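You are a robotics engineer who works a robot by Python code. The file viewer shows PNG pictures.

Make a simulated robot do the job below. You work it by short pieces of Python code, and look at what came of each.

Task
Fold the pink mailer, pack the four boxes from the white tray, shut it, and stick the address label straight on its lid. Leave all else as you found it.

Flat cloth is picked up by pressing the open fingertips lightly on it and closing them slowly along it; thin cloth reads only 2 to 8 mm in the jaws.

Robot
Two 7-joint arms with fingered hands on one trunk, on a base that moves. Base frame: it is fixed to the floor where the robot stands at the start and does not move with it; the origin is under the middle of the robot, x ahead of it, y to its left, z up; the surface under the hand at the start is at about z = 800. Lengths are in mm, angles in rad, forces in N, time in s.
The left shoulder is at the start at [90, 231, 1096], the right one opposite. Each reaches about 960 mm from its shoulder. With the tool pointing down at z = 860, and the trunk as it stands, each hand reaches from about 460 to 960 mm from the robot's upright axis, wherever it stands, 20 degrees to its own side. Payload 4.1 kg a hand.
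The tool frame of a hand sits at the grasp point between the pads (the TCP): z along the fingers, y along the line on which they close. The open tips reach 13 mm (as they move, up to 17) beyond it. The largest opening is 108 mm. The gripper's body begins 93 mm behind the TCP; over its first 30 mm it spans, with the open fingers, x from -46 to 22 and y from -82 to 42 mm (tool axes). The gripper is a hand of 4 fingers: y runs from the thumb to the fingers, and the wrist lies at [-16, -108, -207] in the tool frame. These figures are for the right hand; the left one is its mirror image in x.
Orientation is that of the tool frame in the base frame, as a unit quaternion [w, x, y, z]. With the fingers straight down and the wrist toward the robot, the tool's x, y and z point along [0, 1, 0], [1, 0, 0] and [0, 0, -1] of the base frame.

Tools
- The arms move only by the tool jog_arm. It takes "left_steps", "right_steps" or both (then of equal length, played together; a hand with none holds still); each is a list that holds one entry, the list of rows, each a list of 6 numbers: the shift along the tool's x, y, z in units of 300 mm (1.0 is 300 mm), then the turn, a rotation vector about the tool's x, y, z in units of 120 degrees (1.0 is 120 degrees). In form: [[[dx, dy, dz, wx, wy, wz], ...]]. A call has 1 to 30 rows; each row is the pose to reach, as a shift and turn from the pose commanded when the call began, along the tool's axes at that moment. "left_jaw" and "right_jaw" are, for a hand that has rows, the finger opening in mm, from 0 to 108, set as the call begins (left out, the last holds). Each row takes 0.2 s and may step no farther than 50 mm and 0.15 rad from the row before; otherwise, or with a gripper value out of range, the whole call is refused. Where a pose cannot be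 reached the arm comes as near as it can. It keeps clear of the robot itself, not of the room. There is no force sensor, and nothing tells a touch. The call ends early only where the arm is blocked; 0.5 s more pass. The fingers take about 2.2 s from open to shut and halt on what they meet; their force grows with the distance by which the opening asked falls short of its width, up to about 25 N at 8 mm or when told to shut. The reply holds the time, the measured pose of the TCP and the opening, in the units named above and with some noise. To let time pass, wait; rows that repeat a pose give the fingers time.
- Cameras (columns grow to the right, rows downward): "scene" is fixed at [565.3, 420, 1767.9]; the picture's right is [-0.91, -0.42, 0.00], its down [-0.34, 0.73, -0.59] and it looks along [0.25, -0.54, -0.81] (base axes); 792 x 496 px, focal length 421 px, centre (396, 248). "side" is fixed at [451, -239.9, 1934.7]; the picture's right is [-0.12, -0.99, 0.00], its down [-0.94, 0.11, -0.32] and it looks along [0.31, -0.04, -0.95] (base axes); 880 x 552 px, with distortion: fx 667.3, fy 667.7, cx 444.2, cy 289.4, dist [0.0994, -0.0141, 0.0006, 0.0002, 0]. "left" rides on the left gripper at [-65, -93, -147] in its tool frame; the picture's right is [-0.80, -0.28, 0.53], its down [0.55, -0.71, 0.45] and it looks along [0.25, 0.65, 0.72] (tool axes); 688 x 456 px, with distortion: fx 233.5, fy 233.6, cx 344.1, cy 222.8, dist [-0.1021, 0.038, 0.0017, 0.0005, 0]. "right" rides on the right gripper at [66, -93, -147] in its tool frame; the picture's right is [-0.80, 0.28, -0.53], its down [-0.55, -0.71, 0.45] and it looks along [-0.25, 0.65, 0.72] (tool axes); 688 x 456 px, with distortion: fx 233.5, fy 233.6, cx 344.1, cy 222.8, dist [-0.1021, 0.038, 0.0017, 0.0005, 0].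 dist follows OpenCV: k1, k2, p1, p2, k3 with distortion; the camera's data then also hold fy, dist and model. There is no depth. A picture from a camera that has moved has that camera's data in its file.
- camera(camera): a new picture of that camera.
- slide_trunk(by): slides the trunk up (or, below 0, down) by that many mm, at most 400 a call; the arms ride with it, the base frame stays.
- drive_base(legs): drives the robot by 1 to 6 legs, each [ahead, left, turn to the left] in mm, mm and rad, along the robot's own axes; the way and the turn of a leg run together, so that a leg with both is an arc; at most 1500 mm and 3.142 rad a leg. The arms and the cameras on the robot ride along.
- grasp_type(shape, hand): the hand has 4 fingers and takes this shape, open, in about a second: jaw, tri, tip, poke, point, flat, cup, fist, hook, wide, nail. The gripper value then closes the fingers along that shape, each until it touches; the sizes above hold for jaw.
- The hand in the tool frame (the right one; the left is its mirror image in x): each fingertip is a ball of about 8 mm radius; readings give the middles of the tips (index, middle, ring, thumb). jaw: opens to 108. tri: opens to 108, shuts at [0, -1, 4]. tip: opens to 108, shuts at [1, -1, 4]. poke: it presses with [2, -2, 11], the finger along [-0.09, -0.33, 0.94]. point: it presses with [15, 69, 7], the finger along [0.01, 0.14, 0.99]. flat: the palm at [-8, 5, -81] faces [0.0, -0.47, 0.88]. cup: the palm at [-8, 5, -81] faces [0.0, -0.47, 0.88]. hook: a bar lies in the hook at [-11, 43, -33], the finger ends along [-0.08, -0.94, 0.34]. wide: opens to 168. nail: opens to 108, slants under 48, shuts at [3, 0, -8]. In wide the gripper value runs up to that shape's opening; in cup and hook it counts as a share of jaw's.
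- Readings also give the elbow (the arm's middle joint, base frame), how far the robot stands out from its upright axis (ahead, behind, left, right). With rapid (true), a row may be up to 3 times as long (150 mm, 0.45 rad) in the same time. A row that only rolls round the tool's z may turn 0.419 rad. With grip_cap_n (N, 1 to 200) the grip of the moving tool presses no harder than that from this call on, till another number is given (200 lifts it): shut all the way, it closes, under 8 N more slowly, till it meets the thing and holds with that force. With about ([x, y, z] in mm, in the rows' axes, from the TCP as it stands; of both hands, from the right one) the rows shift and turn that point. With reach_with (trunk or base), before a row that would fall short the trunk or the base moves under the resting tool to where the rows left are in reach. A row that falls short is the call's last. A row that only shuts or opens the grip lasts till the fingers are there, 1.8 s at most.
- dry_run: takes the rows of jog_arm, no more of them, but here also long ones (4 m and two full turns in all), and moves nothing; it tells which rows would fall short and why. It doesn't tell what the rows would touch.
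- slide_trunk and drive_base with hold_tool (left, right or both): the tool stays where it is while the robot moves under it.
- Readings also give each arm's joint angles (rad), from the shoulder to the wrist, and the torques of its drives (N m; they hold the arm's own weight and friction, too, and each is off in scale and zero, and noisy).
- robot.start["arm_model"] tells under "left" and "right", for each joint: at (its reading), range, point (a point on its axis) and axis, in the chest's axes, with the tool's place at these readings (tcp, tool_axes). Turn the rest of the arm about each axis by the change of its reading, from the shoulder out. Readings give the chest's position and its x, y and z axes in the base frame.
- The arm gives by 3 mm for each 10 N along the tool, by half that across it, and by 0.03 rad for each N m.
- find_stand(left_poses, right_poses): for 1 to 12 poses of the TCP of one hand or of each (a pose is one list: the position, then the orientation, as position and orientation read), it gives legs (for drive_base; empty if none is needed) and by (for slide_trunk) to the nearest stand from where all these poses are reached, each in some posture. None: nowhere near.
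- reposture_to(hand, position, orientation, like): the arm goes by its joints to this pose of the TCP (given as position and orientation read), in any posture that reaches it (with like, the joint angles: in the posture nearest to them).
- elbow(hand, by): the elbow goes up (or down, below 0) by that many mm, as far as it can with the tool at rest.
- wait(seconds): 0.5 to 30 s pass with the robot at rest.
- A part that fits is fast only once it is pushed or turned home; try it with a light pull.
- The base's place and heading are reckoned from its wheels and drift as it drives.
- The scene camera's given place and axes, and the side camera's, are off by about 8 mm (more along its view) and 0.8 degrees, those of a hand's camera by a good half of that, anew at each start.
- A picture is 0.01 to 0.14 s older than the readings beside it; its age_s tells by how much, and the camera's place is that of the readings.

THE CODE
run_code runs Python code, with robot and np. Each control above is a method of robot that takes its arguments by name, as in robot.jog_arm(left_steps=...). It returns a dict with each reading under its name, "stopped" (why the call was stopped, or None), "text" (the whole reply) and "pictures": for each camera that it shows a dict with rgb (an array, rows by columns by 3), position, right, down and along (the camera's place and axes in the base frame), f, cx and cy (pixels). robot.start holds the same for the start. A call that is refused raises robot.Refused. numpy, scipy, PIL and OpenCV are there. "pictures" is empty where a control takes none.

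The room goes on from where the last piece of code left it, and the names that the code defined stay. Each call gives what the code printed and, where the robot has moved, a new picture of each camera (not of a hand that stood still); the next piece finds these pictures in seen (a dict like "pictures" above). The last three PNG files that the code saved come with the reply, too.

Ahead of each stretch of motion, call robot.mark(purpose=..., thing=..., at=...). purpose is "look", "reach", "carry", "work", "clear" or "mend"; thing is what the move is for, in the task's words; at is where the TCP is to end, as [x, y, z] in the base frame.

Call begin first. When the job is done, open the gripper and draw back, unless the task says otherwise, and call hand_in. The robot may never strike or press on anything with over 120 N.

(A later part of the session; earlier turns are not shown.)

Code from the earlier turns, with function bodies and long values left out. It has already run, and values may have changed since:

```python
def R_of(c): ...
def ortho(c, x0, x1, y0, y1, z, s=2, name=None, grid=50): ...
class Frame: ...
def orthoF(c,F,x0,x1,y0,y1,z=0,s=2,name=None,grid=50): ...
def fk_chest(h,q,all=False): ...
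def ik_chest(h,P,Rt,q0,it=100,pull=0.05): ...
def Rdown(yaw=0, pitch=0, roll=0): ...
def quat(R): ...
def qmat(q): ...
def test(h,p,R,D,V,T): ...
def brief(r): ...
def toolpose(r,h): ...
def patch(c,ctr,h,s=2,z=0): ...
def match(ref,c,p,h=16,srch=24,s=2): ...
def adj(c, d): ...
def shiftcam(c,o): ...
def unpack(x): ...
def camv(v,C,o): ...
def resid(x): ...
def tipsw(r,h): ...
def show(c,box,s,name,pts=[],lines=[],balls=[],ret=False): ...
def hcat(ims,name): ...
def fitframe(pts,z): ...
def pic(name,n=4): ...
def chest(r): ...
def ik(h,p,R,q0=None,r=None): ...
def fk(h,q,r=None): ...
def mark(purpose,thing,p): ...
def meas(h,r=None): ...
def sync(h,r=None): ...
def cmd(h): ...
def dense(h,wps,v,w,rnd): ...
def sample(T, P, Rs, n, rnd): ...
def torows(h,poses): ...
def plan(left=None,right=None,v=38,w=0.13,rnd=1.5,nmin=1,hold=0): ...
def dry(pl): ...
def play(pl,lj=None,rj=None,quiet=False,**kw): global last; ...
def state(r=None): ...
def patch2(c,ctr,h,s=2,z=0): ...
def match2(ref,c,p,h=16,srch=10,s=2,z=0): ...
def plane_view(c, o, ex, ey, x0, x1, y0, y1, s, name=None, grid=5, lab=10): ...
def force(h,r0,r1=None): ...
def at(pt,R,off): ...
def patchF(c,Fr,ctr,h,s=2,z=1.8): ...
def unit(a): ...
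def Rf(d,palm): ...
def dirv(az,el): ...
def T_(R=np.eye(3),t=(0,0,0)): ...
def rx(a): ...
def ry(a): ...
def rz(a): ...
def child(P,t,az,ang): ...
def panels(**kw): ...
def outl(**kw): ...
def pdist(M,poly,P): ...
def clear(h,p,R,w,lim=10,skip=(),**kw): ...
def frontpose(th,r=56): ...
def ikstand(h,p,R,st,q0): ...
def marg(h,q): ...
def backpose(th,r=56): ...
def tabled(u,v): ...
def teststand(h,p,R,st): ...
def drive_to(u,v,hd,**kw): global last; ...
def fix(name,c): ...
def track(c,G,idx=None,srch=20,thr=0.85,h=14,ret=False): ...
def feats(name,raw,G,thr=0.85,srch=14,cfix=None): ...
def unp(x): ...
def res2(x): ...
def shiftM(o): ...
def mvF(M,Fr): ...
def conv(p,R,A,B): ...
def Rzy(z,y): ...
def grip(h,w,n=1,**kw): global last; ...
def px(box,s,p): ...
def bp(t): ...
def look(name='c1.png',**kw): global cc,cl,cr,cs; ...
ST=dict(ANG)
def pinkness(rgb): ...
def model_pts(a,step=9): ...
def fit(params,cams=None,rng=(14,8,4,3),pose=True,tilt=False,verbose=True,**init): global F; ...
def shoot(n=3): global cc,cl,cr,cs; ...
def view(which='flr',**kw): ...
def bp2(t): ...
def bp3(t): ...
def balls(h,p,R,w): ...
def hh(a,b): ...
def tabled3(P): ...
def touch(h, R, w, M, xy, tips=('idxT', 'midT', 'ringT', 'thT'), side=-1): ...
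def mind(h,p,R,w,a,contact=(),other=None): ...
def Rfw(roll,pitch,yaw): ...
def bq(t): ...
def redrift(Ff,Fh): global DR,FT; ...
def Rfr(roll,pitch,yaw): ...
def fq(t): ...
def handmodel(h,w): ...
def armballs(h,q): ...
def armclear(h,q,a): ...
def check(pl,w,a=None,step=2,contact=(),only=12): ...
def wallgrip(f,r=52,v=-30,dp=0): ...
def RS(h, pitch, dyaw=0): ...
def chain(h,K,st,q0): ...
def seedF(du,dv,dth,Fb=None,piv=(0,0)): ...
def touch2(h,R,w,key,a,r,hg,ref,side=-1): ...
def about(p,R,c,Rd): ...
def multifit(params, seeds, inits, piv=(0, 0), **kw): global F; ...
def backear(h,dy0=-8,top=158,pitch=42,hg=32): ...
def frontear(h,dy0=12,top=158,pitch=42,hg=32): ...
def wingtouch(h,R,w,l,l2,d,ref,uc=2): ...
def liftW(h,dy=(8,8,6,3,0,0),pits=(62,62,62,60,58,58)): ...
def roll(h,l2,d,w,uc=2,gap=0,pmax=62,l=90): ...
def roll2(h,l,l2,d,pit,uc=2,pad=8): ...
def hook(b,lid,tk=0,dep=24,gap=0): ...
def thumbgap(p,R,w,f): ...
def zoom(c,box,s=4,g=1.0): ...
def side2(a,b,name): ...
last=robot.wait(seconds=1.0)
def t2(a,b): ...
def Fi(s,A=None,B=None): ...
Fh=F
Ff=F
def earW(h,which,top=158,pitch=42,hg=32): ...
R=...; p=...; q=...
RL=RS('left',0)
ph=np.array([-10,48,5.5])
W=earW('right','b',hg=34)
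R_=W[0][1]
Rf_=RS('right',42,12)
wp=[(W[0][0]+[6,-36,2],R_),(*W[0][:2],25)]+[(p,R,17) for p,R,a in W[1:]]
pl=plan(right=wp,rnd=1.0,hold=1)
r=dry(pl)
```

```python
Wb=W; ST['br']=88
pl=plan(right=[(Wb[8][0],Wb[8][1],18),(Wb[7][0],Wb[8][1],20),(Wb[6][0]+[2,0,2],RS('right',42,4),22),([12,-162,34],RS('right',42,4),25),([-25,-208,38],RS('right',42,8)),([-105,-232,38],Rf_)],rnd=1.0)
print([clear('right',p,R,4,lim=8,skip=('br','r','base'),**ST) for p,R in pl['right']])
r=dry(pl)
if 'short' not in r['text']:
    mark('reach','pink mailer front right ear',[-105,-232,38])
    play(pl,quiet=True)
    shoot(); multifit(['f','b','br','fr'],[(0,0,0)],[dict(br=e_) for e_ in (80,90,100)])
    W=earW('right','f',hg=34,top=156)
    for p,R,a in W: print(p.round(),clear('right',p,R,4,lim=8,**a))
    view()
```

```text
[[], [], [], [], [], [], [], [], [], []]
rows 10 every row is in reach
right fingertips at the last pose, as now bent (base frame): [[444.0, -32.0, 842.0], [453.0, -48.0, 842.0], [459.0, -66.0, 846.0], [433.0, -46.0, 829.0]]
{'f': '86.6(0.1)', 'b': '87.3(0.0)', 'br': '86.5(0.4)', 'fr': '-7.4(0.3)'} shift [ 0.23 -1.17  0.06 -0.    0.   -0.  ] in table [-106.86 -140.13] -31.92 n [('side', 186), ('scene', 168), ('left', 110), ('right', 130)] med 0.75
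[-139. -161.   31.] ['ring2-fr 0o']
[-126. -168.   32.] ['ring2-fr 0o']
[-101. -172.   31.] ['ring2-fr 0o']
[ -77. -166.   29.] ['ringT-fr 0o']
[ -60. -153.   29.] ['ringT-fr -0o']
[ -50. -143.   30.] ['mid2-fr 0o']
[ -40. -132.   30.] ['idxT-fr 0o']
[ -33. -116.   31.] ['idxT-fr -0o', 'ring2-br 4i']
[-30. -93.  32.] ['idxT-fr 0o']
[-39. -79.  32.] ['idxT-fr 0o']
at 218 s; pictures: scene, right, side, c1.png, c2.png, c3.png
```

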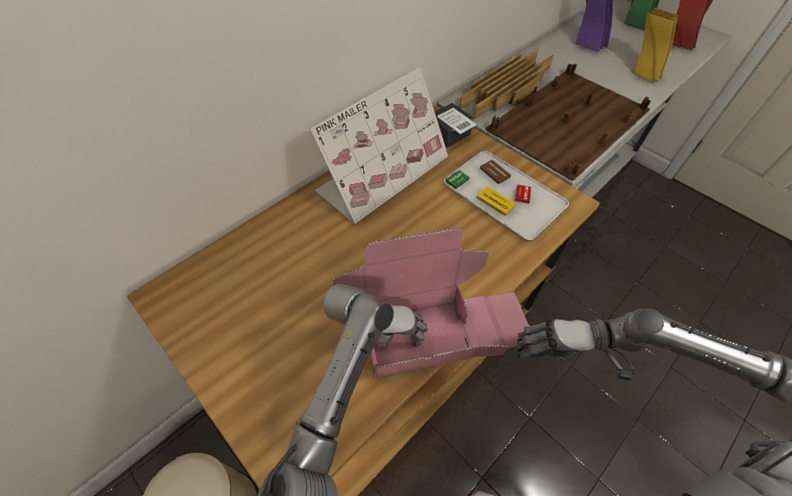

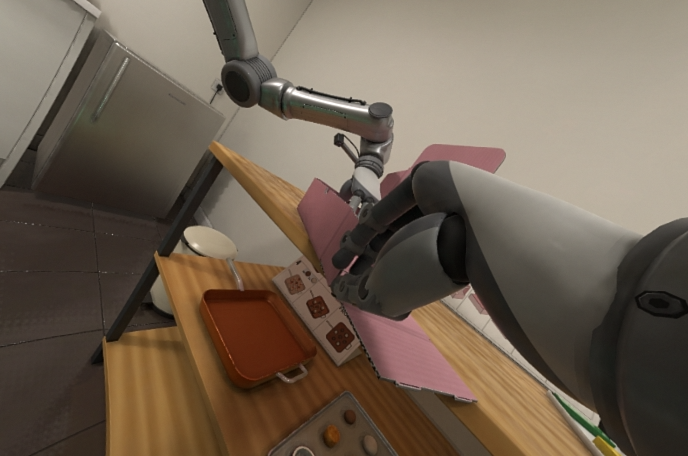

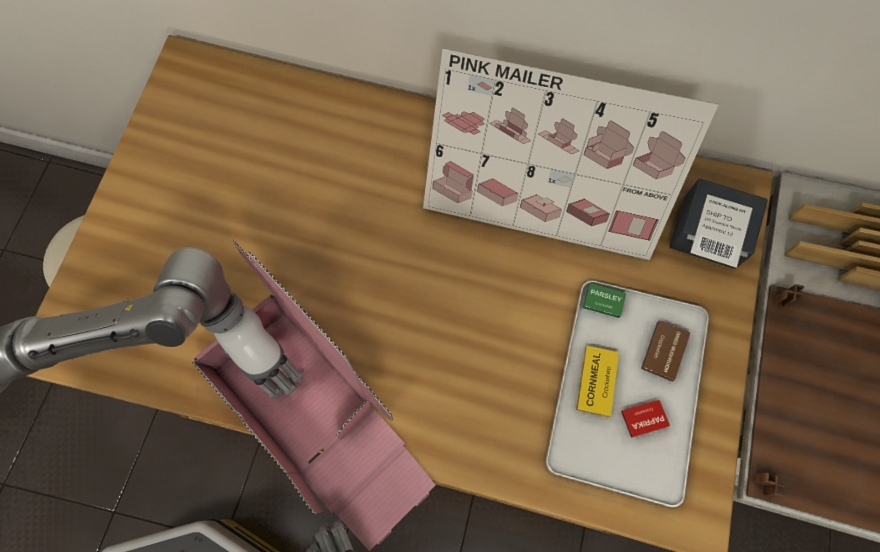

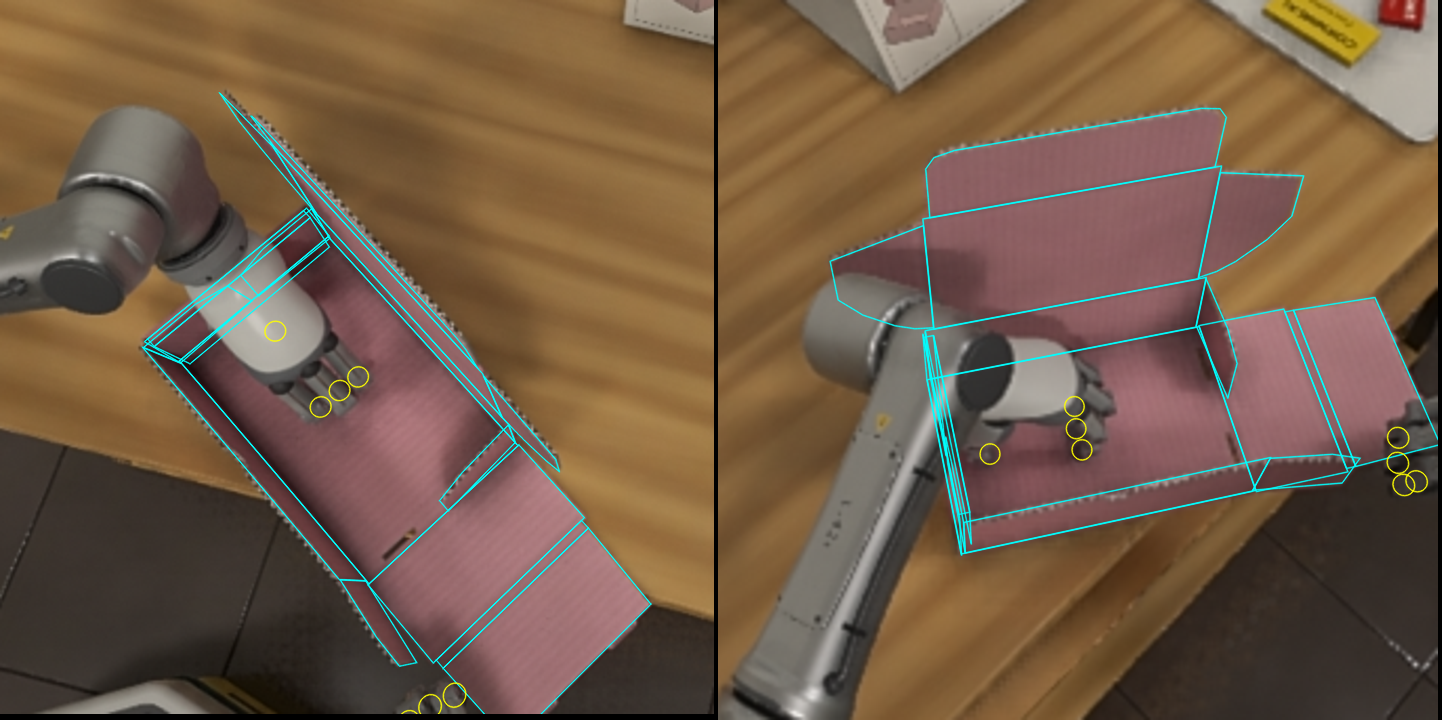

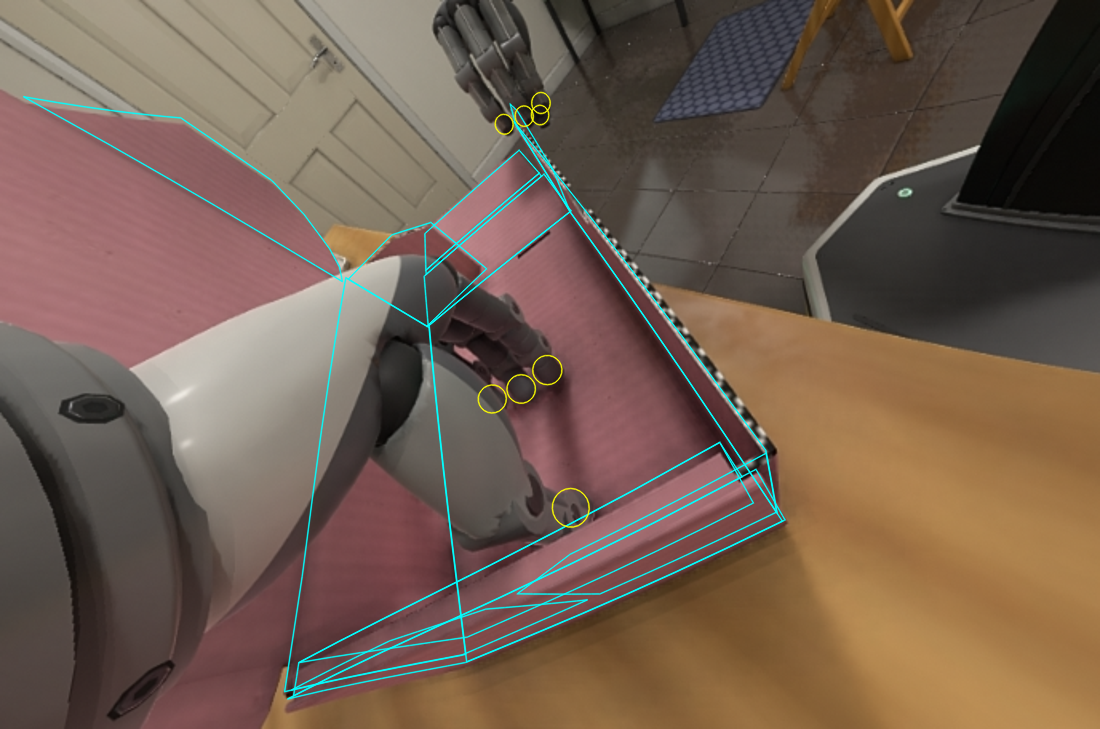

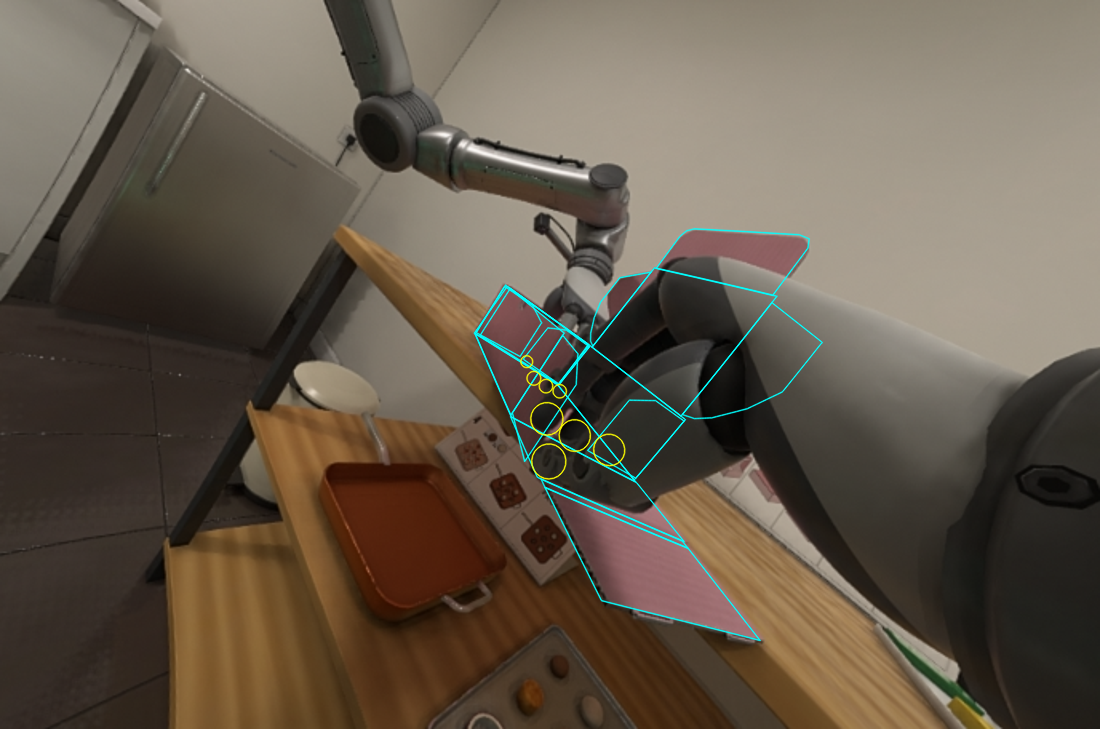

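```python
W=earW('right','f',hg=34,top=157)
for i,d in((6,[-3,1,0]),(7,[-6,0,0]),(8,[-6,-2,0])): W[i]=(W[i][0]+d,W[i][1],W[i][2])
R_=W[0][1]
pl=plan(right=[(W[0][0]+[-5,-40,3],R_),(W[0][0]+[0,-3,1],R_,25)]+[(p,R,17) for p,R,a in W[1:]],rnd=1.0,hold=1)
check({'right':pl['right'][:3]},{'left':60,'right':4},step=1,only=12)
print([clear('right',p,R,4,lim=8,skip=('fr','f'),**ST) for p,R in pl['right']])
r=dry(pl)
if 'short' not in r['text']:
    mark('work','pink mailer front right ear',W[-1][0])
    play(pl,quiet=True)
    shoot(); multifit(['f','b','fr'],[(0,0,0)],[dict(fr=e_) for e_ in (148,158)]); state(); view()
```

```text
[[], [], [], [], [], [], [], [], [], [], [], [], [], [], []]
rows 15 every row is in reach
right fingertips at the last pose, as now bent (base frame): [[601.0, 8.0, 835.0], [615.0, -4.0, 835.0], [625.0, -20.0, 839.0], [595.0, -9.0, 823.0]]
{'f': '91.4(0.2)', 'b': '87.2(0.0)', 'fr': '162.1(0.2)'} shift [-0.42  0.89 -0.12 -0.    0.    0.  ] in table [-106.75 -139.15] -32.04 n [('side', 169), ('scene', 143), ('left', 71), ('right', 110)] med 0.75
left at [-8.41 45.04 15.8 ] off [ 1.75 -2.33 10.3 ] rot [ 0.   -0.51  0.32] w 61.6 
   q [ 0.83  0.37 -0.7   1.53  1.35 -1.45 -0.88] tq [10.26  3.48 -0.43  1.27 -1.14 -0.97  0.03] 
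   tips [[-8.4, 38.0, 4.0], [9.4, 37.9, 4.2], [28.0, 39.9, 0.6], [4.4, -38.5, 3.4]]
right at [-37.14 -79.14  30.7 ] off [ 2.09  0.38 -0.91] rot [-0.08 -0.18 -0.01] w 4.2 
   q [ 0.42  0.86 -0.59  1.81  2.16 -0.77 -1.28] tq [15.37  9.09  8.79  6.78  0.5   0.37  0.06] 
   tips [[9.8, 10.7, 5.1], [-8.6, 8.3, 4.7], [-27.9, 10.5, 0.0], [0.9, -11.0, 3.5]]
at 221 s; pictures: scene, right, left, side, c1.png, c2.png, c3.png
```

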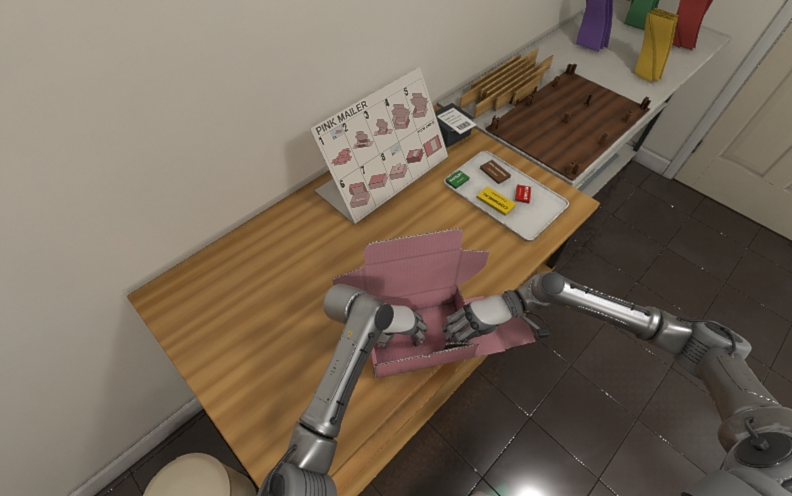

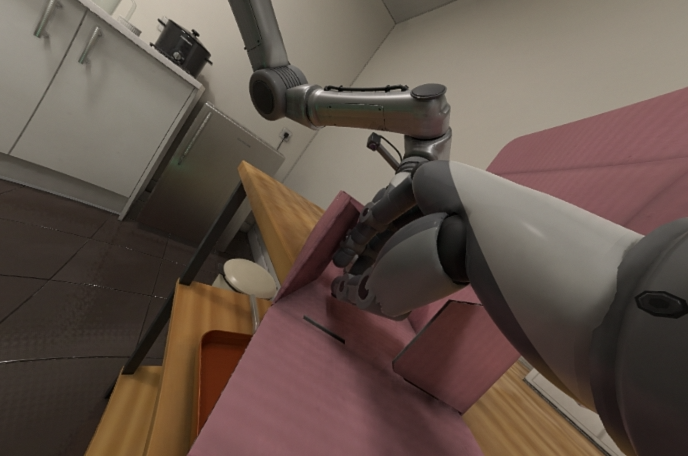

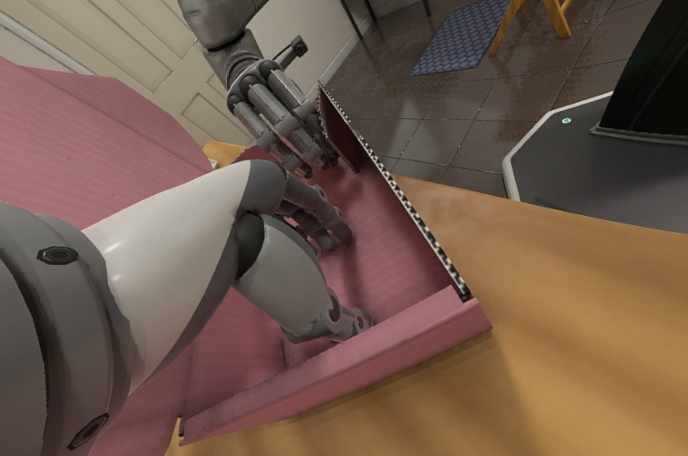

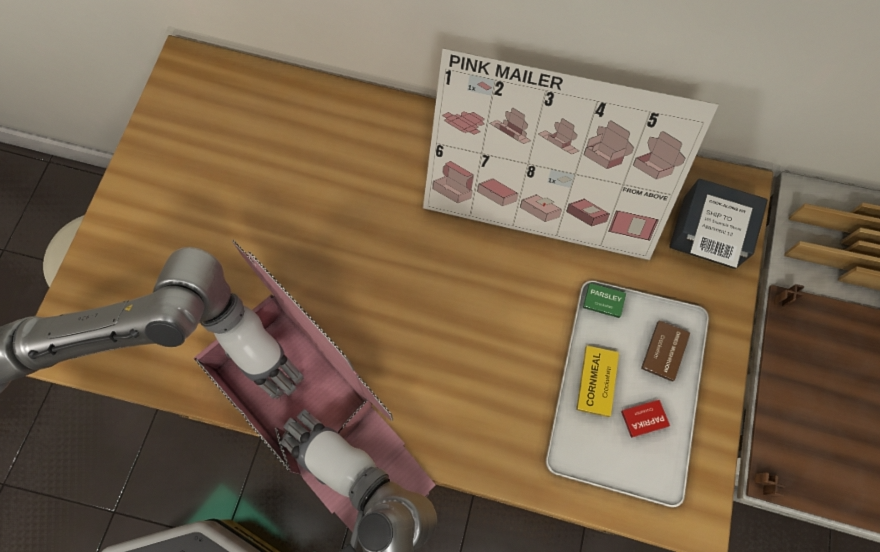

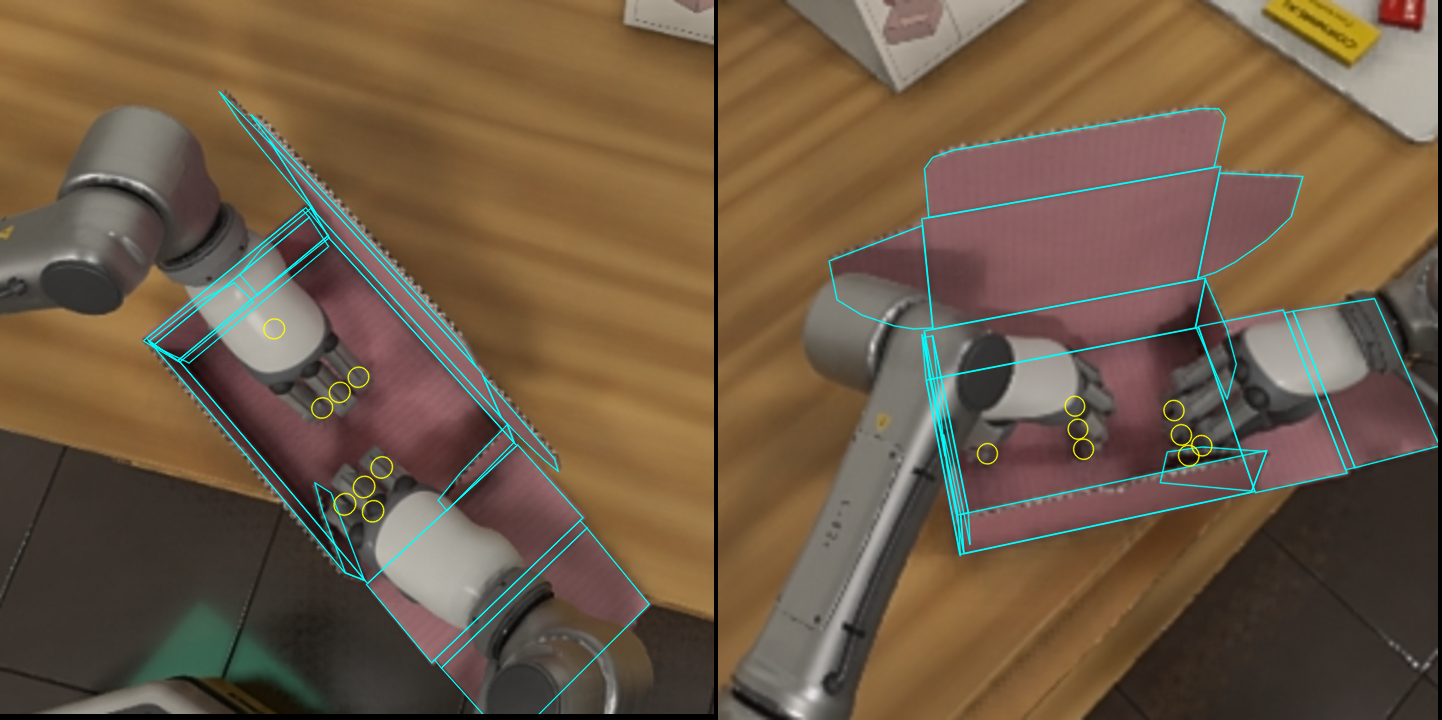

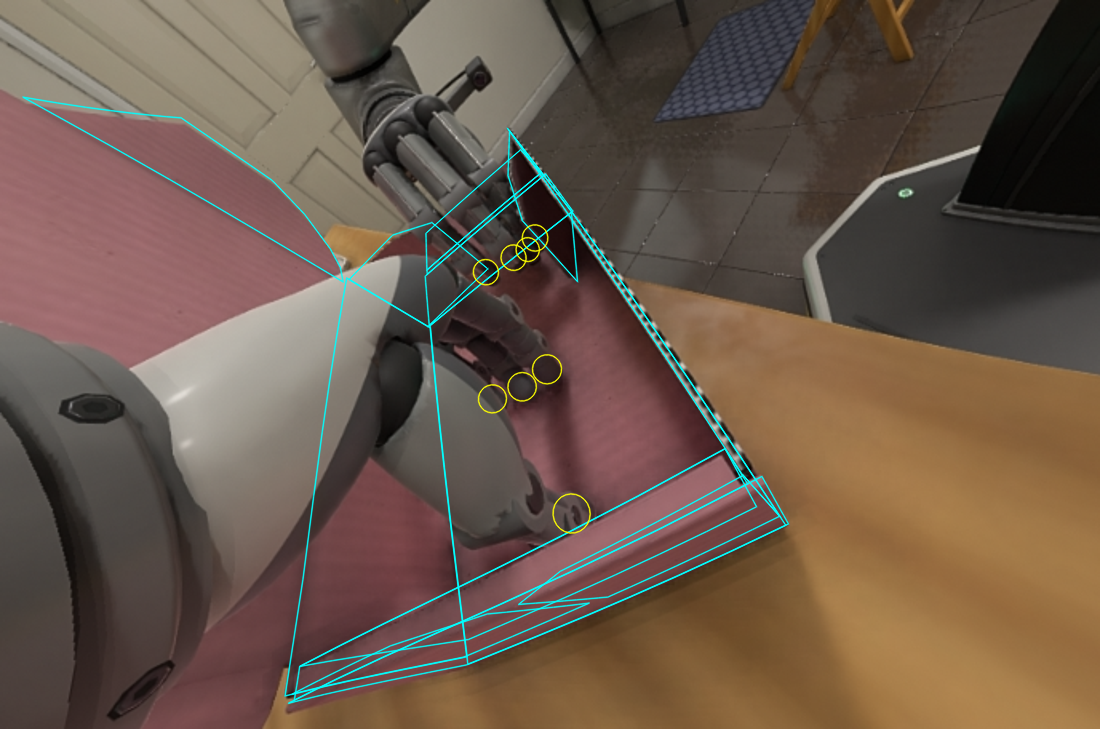

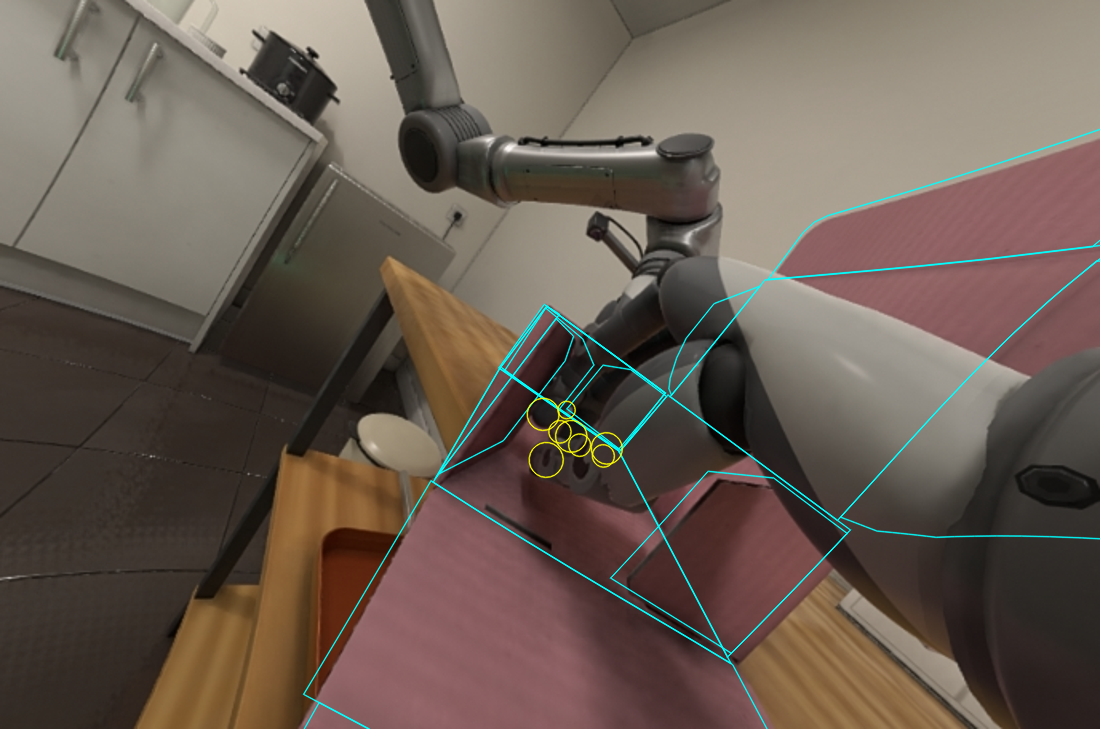

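```python
ST['fr']=88; ST['f']=90
We=W
def liftW(h,dy=(8,8,6,3,0,0),pits=(62,62,62,60,58,58),ucs=(-22,-22,-18,-12,-6,-4),top=(90,30,19)):
    W=[]
    for (l,l2,d,ref),dyy,pit,uc in zip([(-4,0,52,'mid2'),(10,16,52,'mid2'),(28,26,42,'mid2'),(48,30,26,'dip'),(70,30,17,'midT'),(*top,'midT')],dy,pits,ucs):
        R=RS(h,pit,dyy); p,a=wingtouch(h,R,4,l,l2,d,ref,uc); W.append((p,R,a))
    return W
W=liftW('right'); q=np.array(last['right_joint angles'])
for p,R,a in W:
    q,e,er=ik('right',p,R,q); print(p.round(),round(marg('right',q),2),round(e),clear('right',p,R,4,lim=25,skip=('r','rs','ri'),**a),armclear('right',q,a))
pl=plan(right=[(We[8][0],We[8][1],18),(We[7][0],We[8][1],20),(We[6][0]+[-2,0,2],RS('right',42,0),22),([-46,-168,36],RS('right',42,0),26),([-36,-280,36],RS('right',52,6)),([-32,-325,5],RS('right',58,8))],rnd=1.0)
print([clear('right',p,R,4,lim=8,skip=('fr','f'),**ST) for p,R in pl['right']])
r=dry(pl)
if 'short' not in r['text']:
    mark('reach','pink mailer right side wall',[-32,-325,5])
    play(pl,quiet=True)
    shoot(); multifit(['f','b','fr','br','r'],[(0,0,0)],[dict(fr=e_) for e_ in (82,92)]); state(); view()
```

```text
[ -30. -238.  -88.] 0.48 0 [] (99, '')
[ -30. -237.  -25.] 0.55 0 [] (99, '')
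[ -26. -210.   16.] 0.61 0 [] (99, '')
[ -22. -194.   60.] 0.64 0 [] (99, '')
[ -16. -162.   94.] 0.69 0 [] (99, '')
[ -14. -125.  101.] 0.76 0 ['thT-fr 13o', 'thT-br 25o'] (99, '')
[[], [], [], [], [], [], [], [], [], []]
rows 10 every row is in reach
right fingertips at the last pose, as now bent (base frame): [[413.0, -145.0, 812.0], [420.0, -162.0, 811.0], [427.0, -180.0, 814.0], [405.0, -159.0, 795.0]]
{'f': '89.6(0.1)', 'b': '87.2(0.0)', 'fr': '83.1(0.4)', 'br': '85.5(0.4)', 'r': '1.7(0.1)'} shift [-0.07 -0.9  -0.02 -0.    0.   -0.  ] in table [-107.28 -139.88] -32.06 n [('side', 183), ('scene', 179), ('left', 108), ('right', 116)] med 0.73
left at [-7.92 46.35 15.4 ] off [ 2.19 -1.91  9.9 ] rot [-0.41 -0.46  0.32] w 61.6 
   q [ 0.83  0.38 -0.7   1.53  1.35 -1.45 -0.89] tq [10.39  3.26 -0.68  1.41 -1.   -0.91 -0.02] 
   tips [[-8.8, 37.3, 4.0], [9.4, 37.9, 4.2], [28.0, 39.9, 0.6], [3.9, -39.1, 3.3]]
right at [ -31.3 -324.9    5.1] off [ 0.5  -0.79  0.1 ] rot [ 0.31 -0.18 -0.15] w 3.3 
   q [-0.06  0.81  0.05  1.5   2.5  -1.26 -1.68] tq [ 8.31 15.35  7.46  7.51  1.12  0.04  0.1 ] 
   tips [[8.2, 8.1, 5.4], [-8.6, 8.3, 4.7], [-27.9, 10.5, 0.0], [0.9, -11.0, 3.5]]
at 224 s; pictures: scene, right, side, c1.png, c2.png, c3.png
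```

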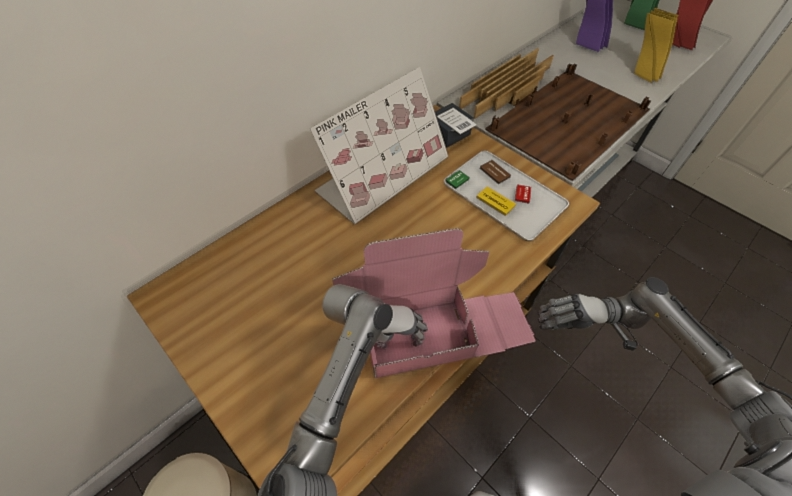

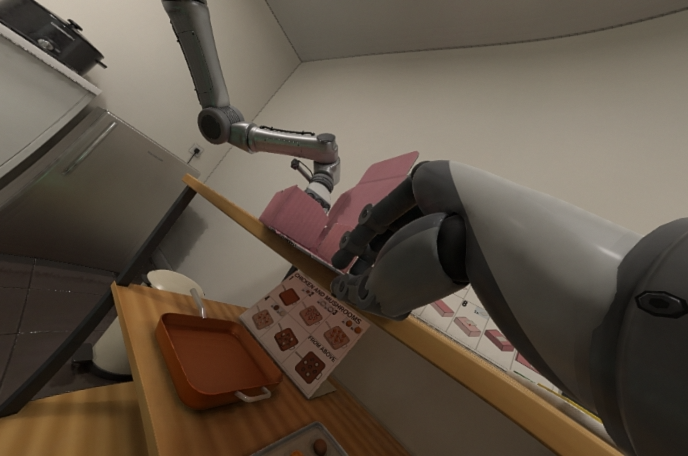

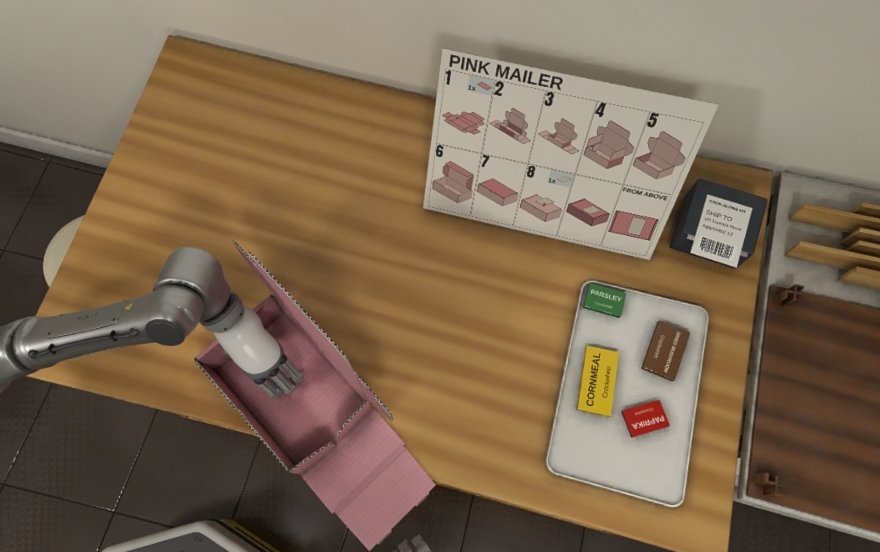

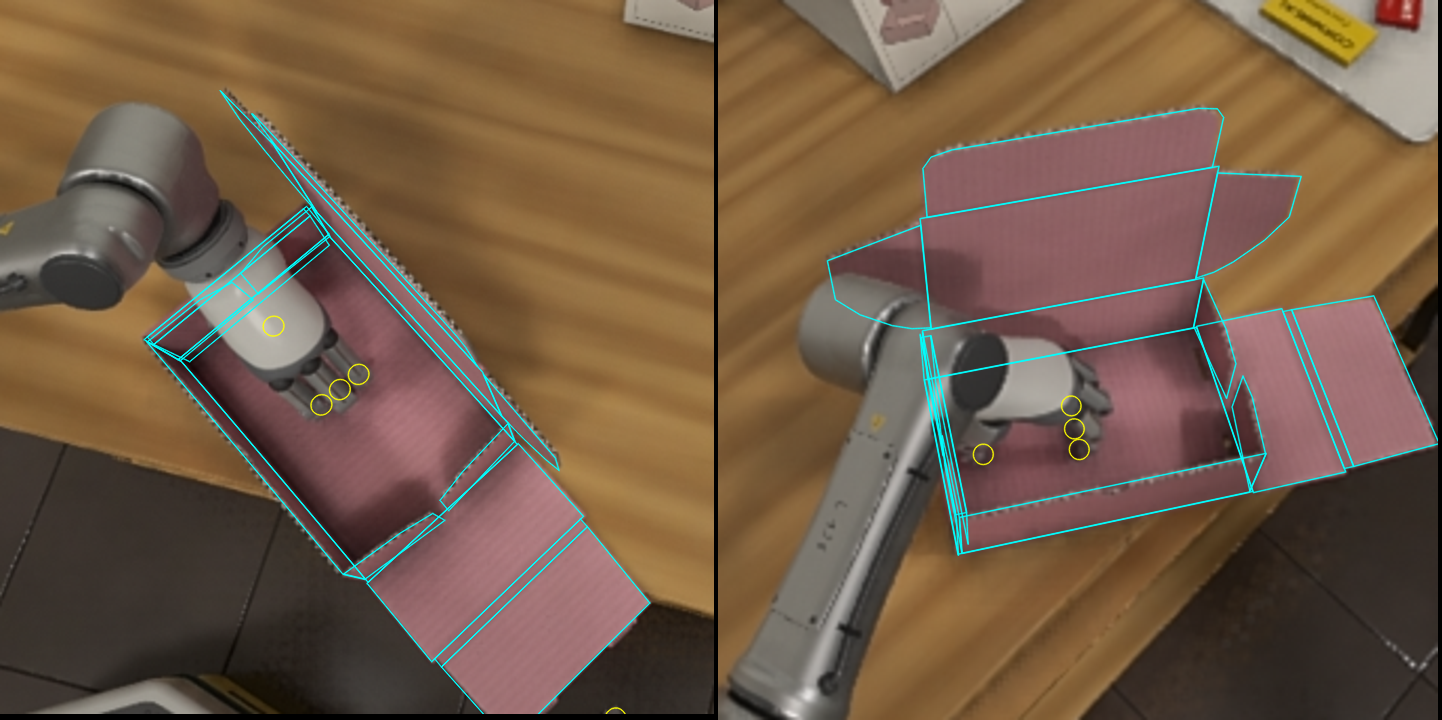

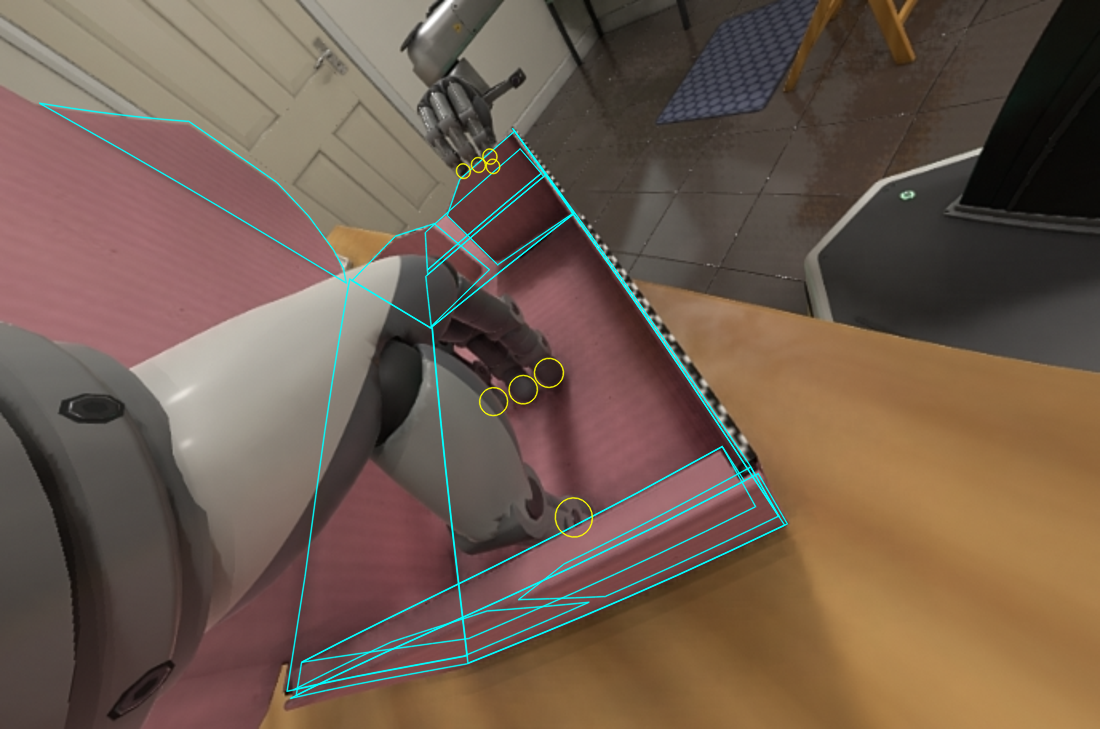

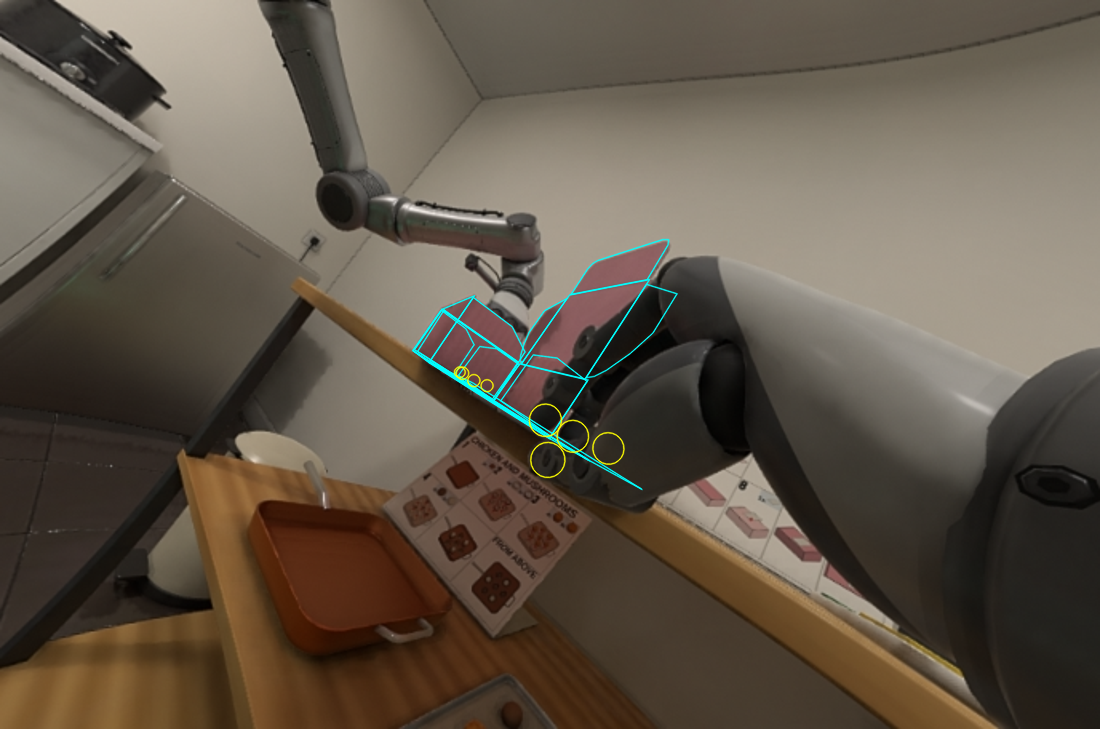

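```python
R_=W[0][1]
pl=plan(right=[([-30,-318,-70],R_),([-30,-290,-92],R_),([-30,-240,-88],R_)]+[(p,R,24) for p,R,a in W[1:4]],rnd=1.2)
check({'right':pl['right'][:5]},{'left':60,'right':4},step=1,only=25)
r=dry(pl)
if 'short' not in r['text']:
    mark('work','pink mailer right side wall',W[-1][0])
    play(pl,quiet=True)
    shoot(); multifit(['f','b','fr','br','r','r2'],[(0,0,0)],[dict(r=l_,r2=e_) for l_,e_ in ((48,30),(55,10),(40,45),(30,60))]); state(); view()
```

```text
r 0 [ -31. -323.  -10.] (24.4, 'idxT-ri') 
r 4 [ -30. -249.  -87.] (18.9, 'mid1-ri') 
rows 13 every row is in reach
right fingertips at the last pose, as now bent (base frame): [[521.0, -75.0, 866.0], [530.0, -91.0, 867.0], [538.0, -108.0, 870.0], [515.0, -88.0, 850.0]]
{'f': '88.4(0.1)', 'b': '87.4(0.0)', 'fr': '85.2(0.3)', 'br': '84.5(0.4)', 'r': '55.0(0.5)', 'r2': '11.8(1.1)'} shift [ 0.38  0.33  0.18 -0.    0.    0.  ] in table [-106.79 -139.8 ] -31.88 n [('side', 203), ('scene', 180), ('left', 124), ('right', 57)] med 0.7
left at [-8.15 46.05 15.8 ] off [ 2.18 -1.92 10.3 ] rot [-0.46 -0.61  0.22] w 60.1 
   q [ 0.83  0.37 -0.7   1.53  1.35 -1.45 -0.89] tq [10.3   2.86 -0.77  1.27 -0.98 -1.05  0.07] 
   tips [[-8.1, 36.7, 5.4], [10.2, 38.6, 5.2], [28.0, 39.9, 0.6], [3.9, -37.6, 3.6]]
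right at [ -20.53 -195.02   60.6 ] off [ 2.56 -0.71  0.66] rot [-0.09 -0.31 -0.32] w 3.9 
   q [ 0.08  0.76 -0.09  1.71  2.41 -1.04 -1.51] tq [10.72 10.87  7.77  8.33  1.35  0.19  0.08] 
   tips [[8.2, 8.1, 5.4], [-8.6, 8.3, 4.7], [-27.9, 10.5, 0.0], [0.9, -11.0, 3.5]]
at 227 s; pictures: scene, right, side, c1.png, c2.png, c3.png
```

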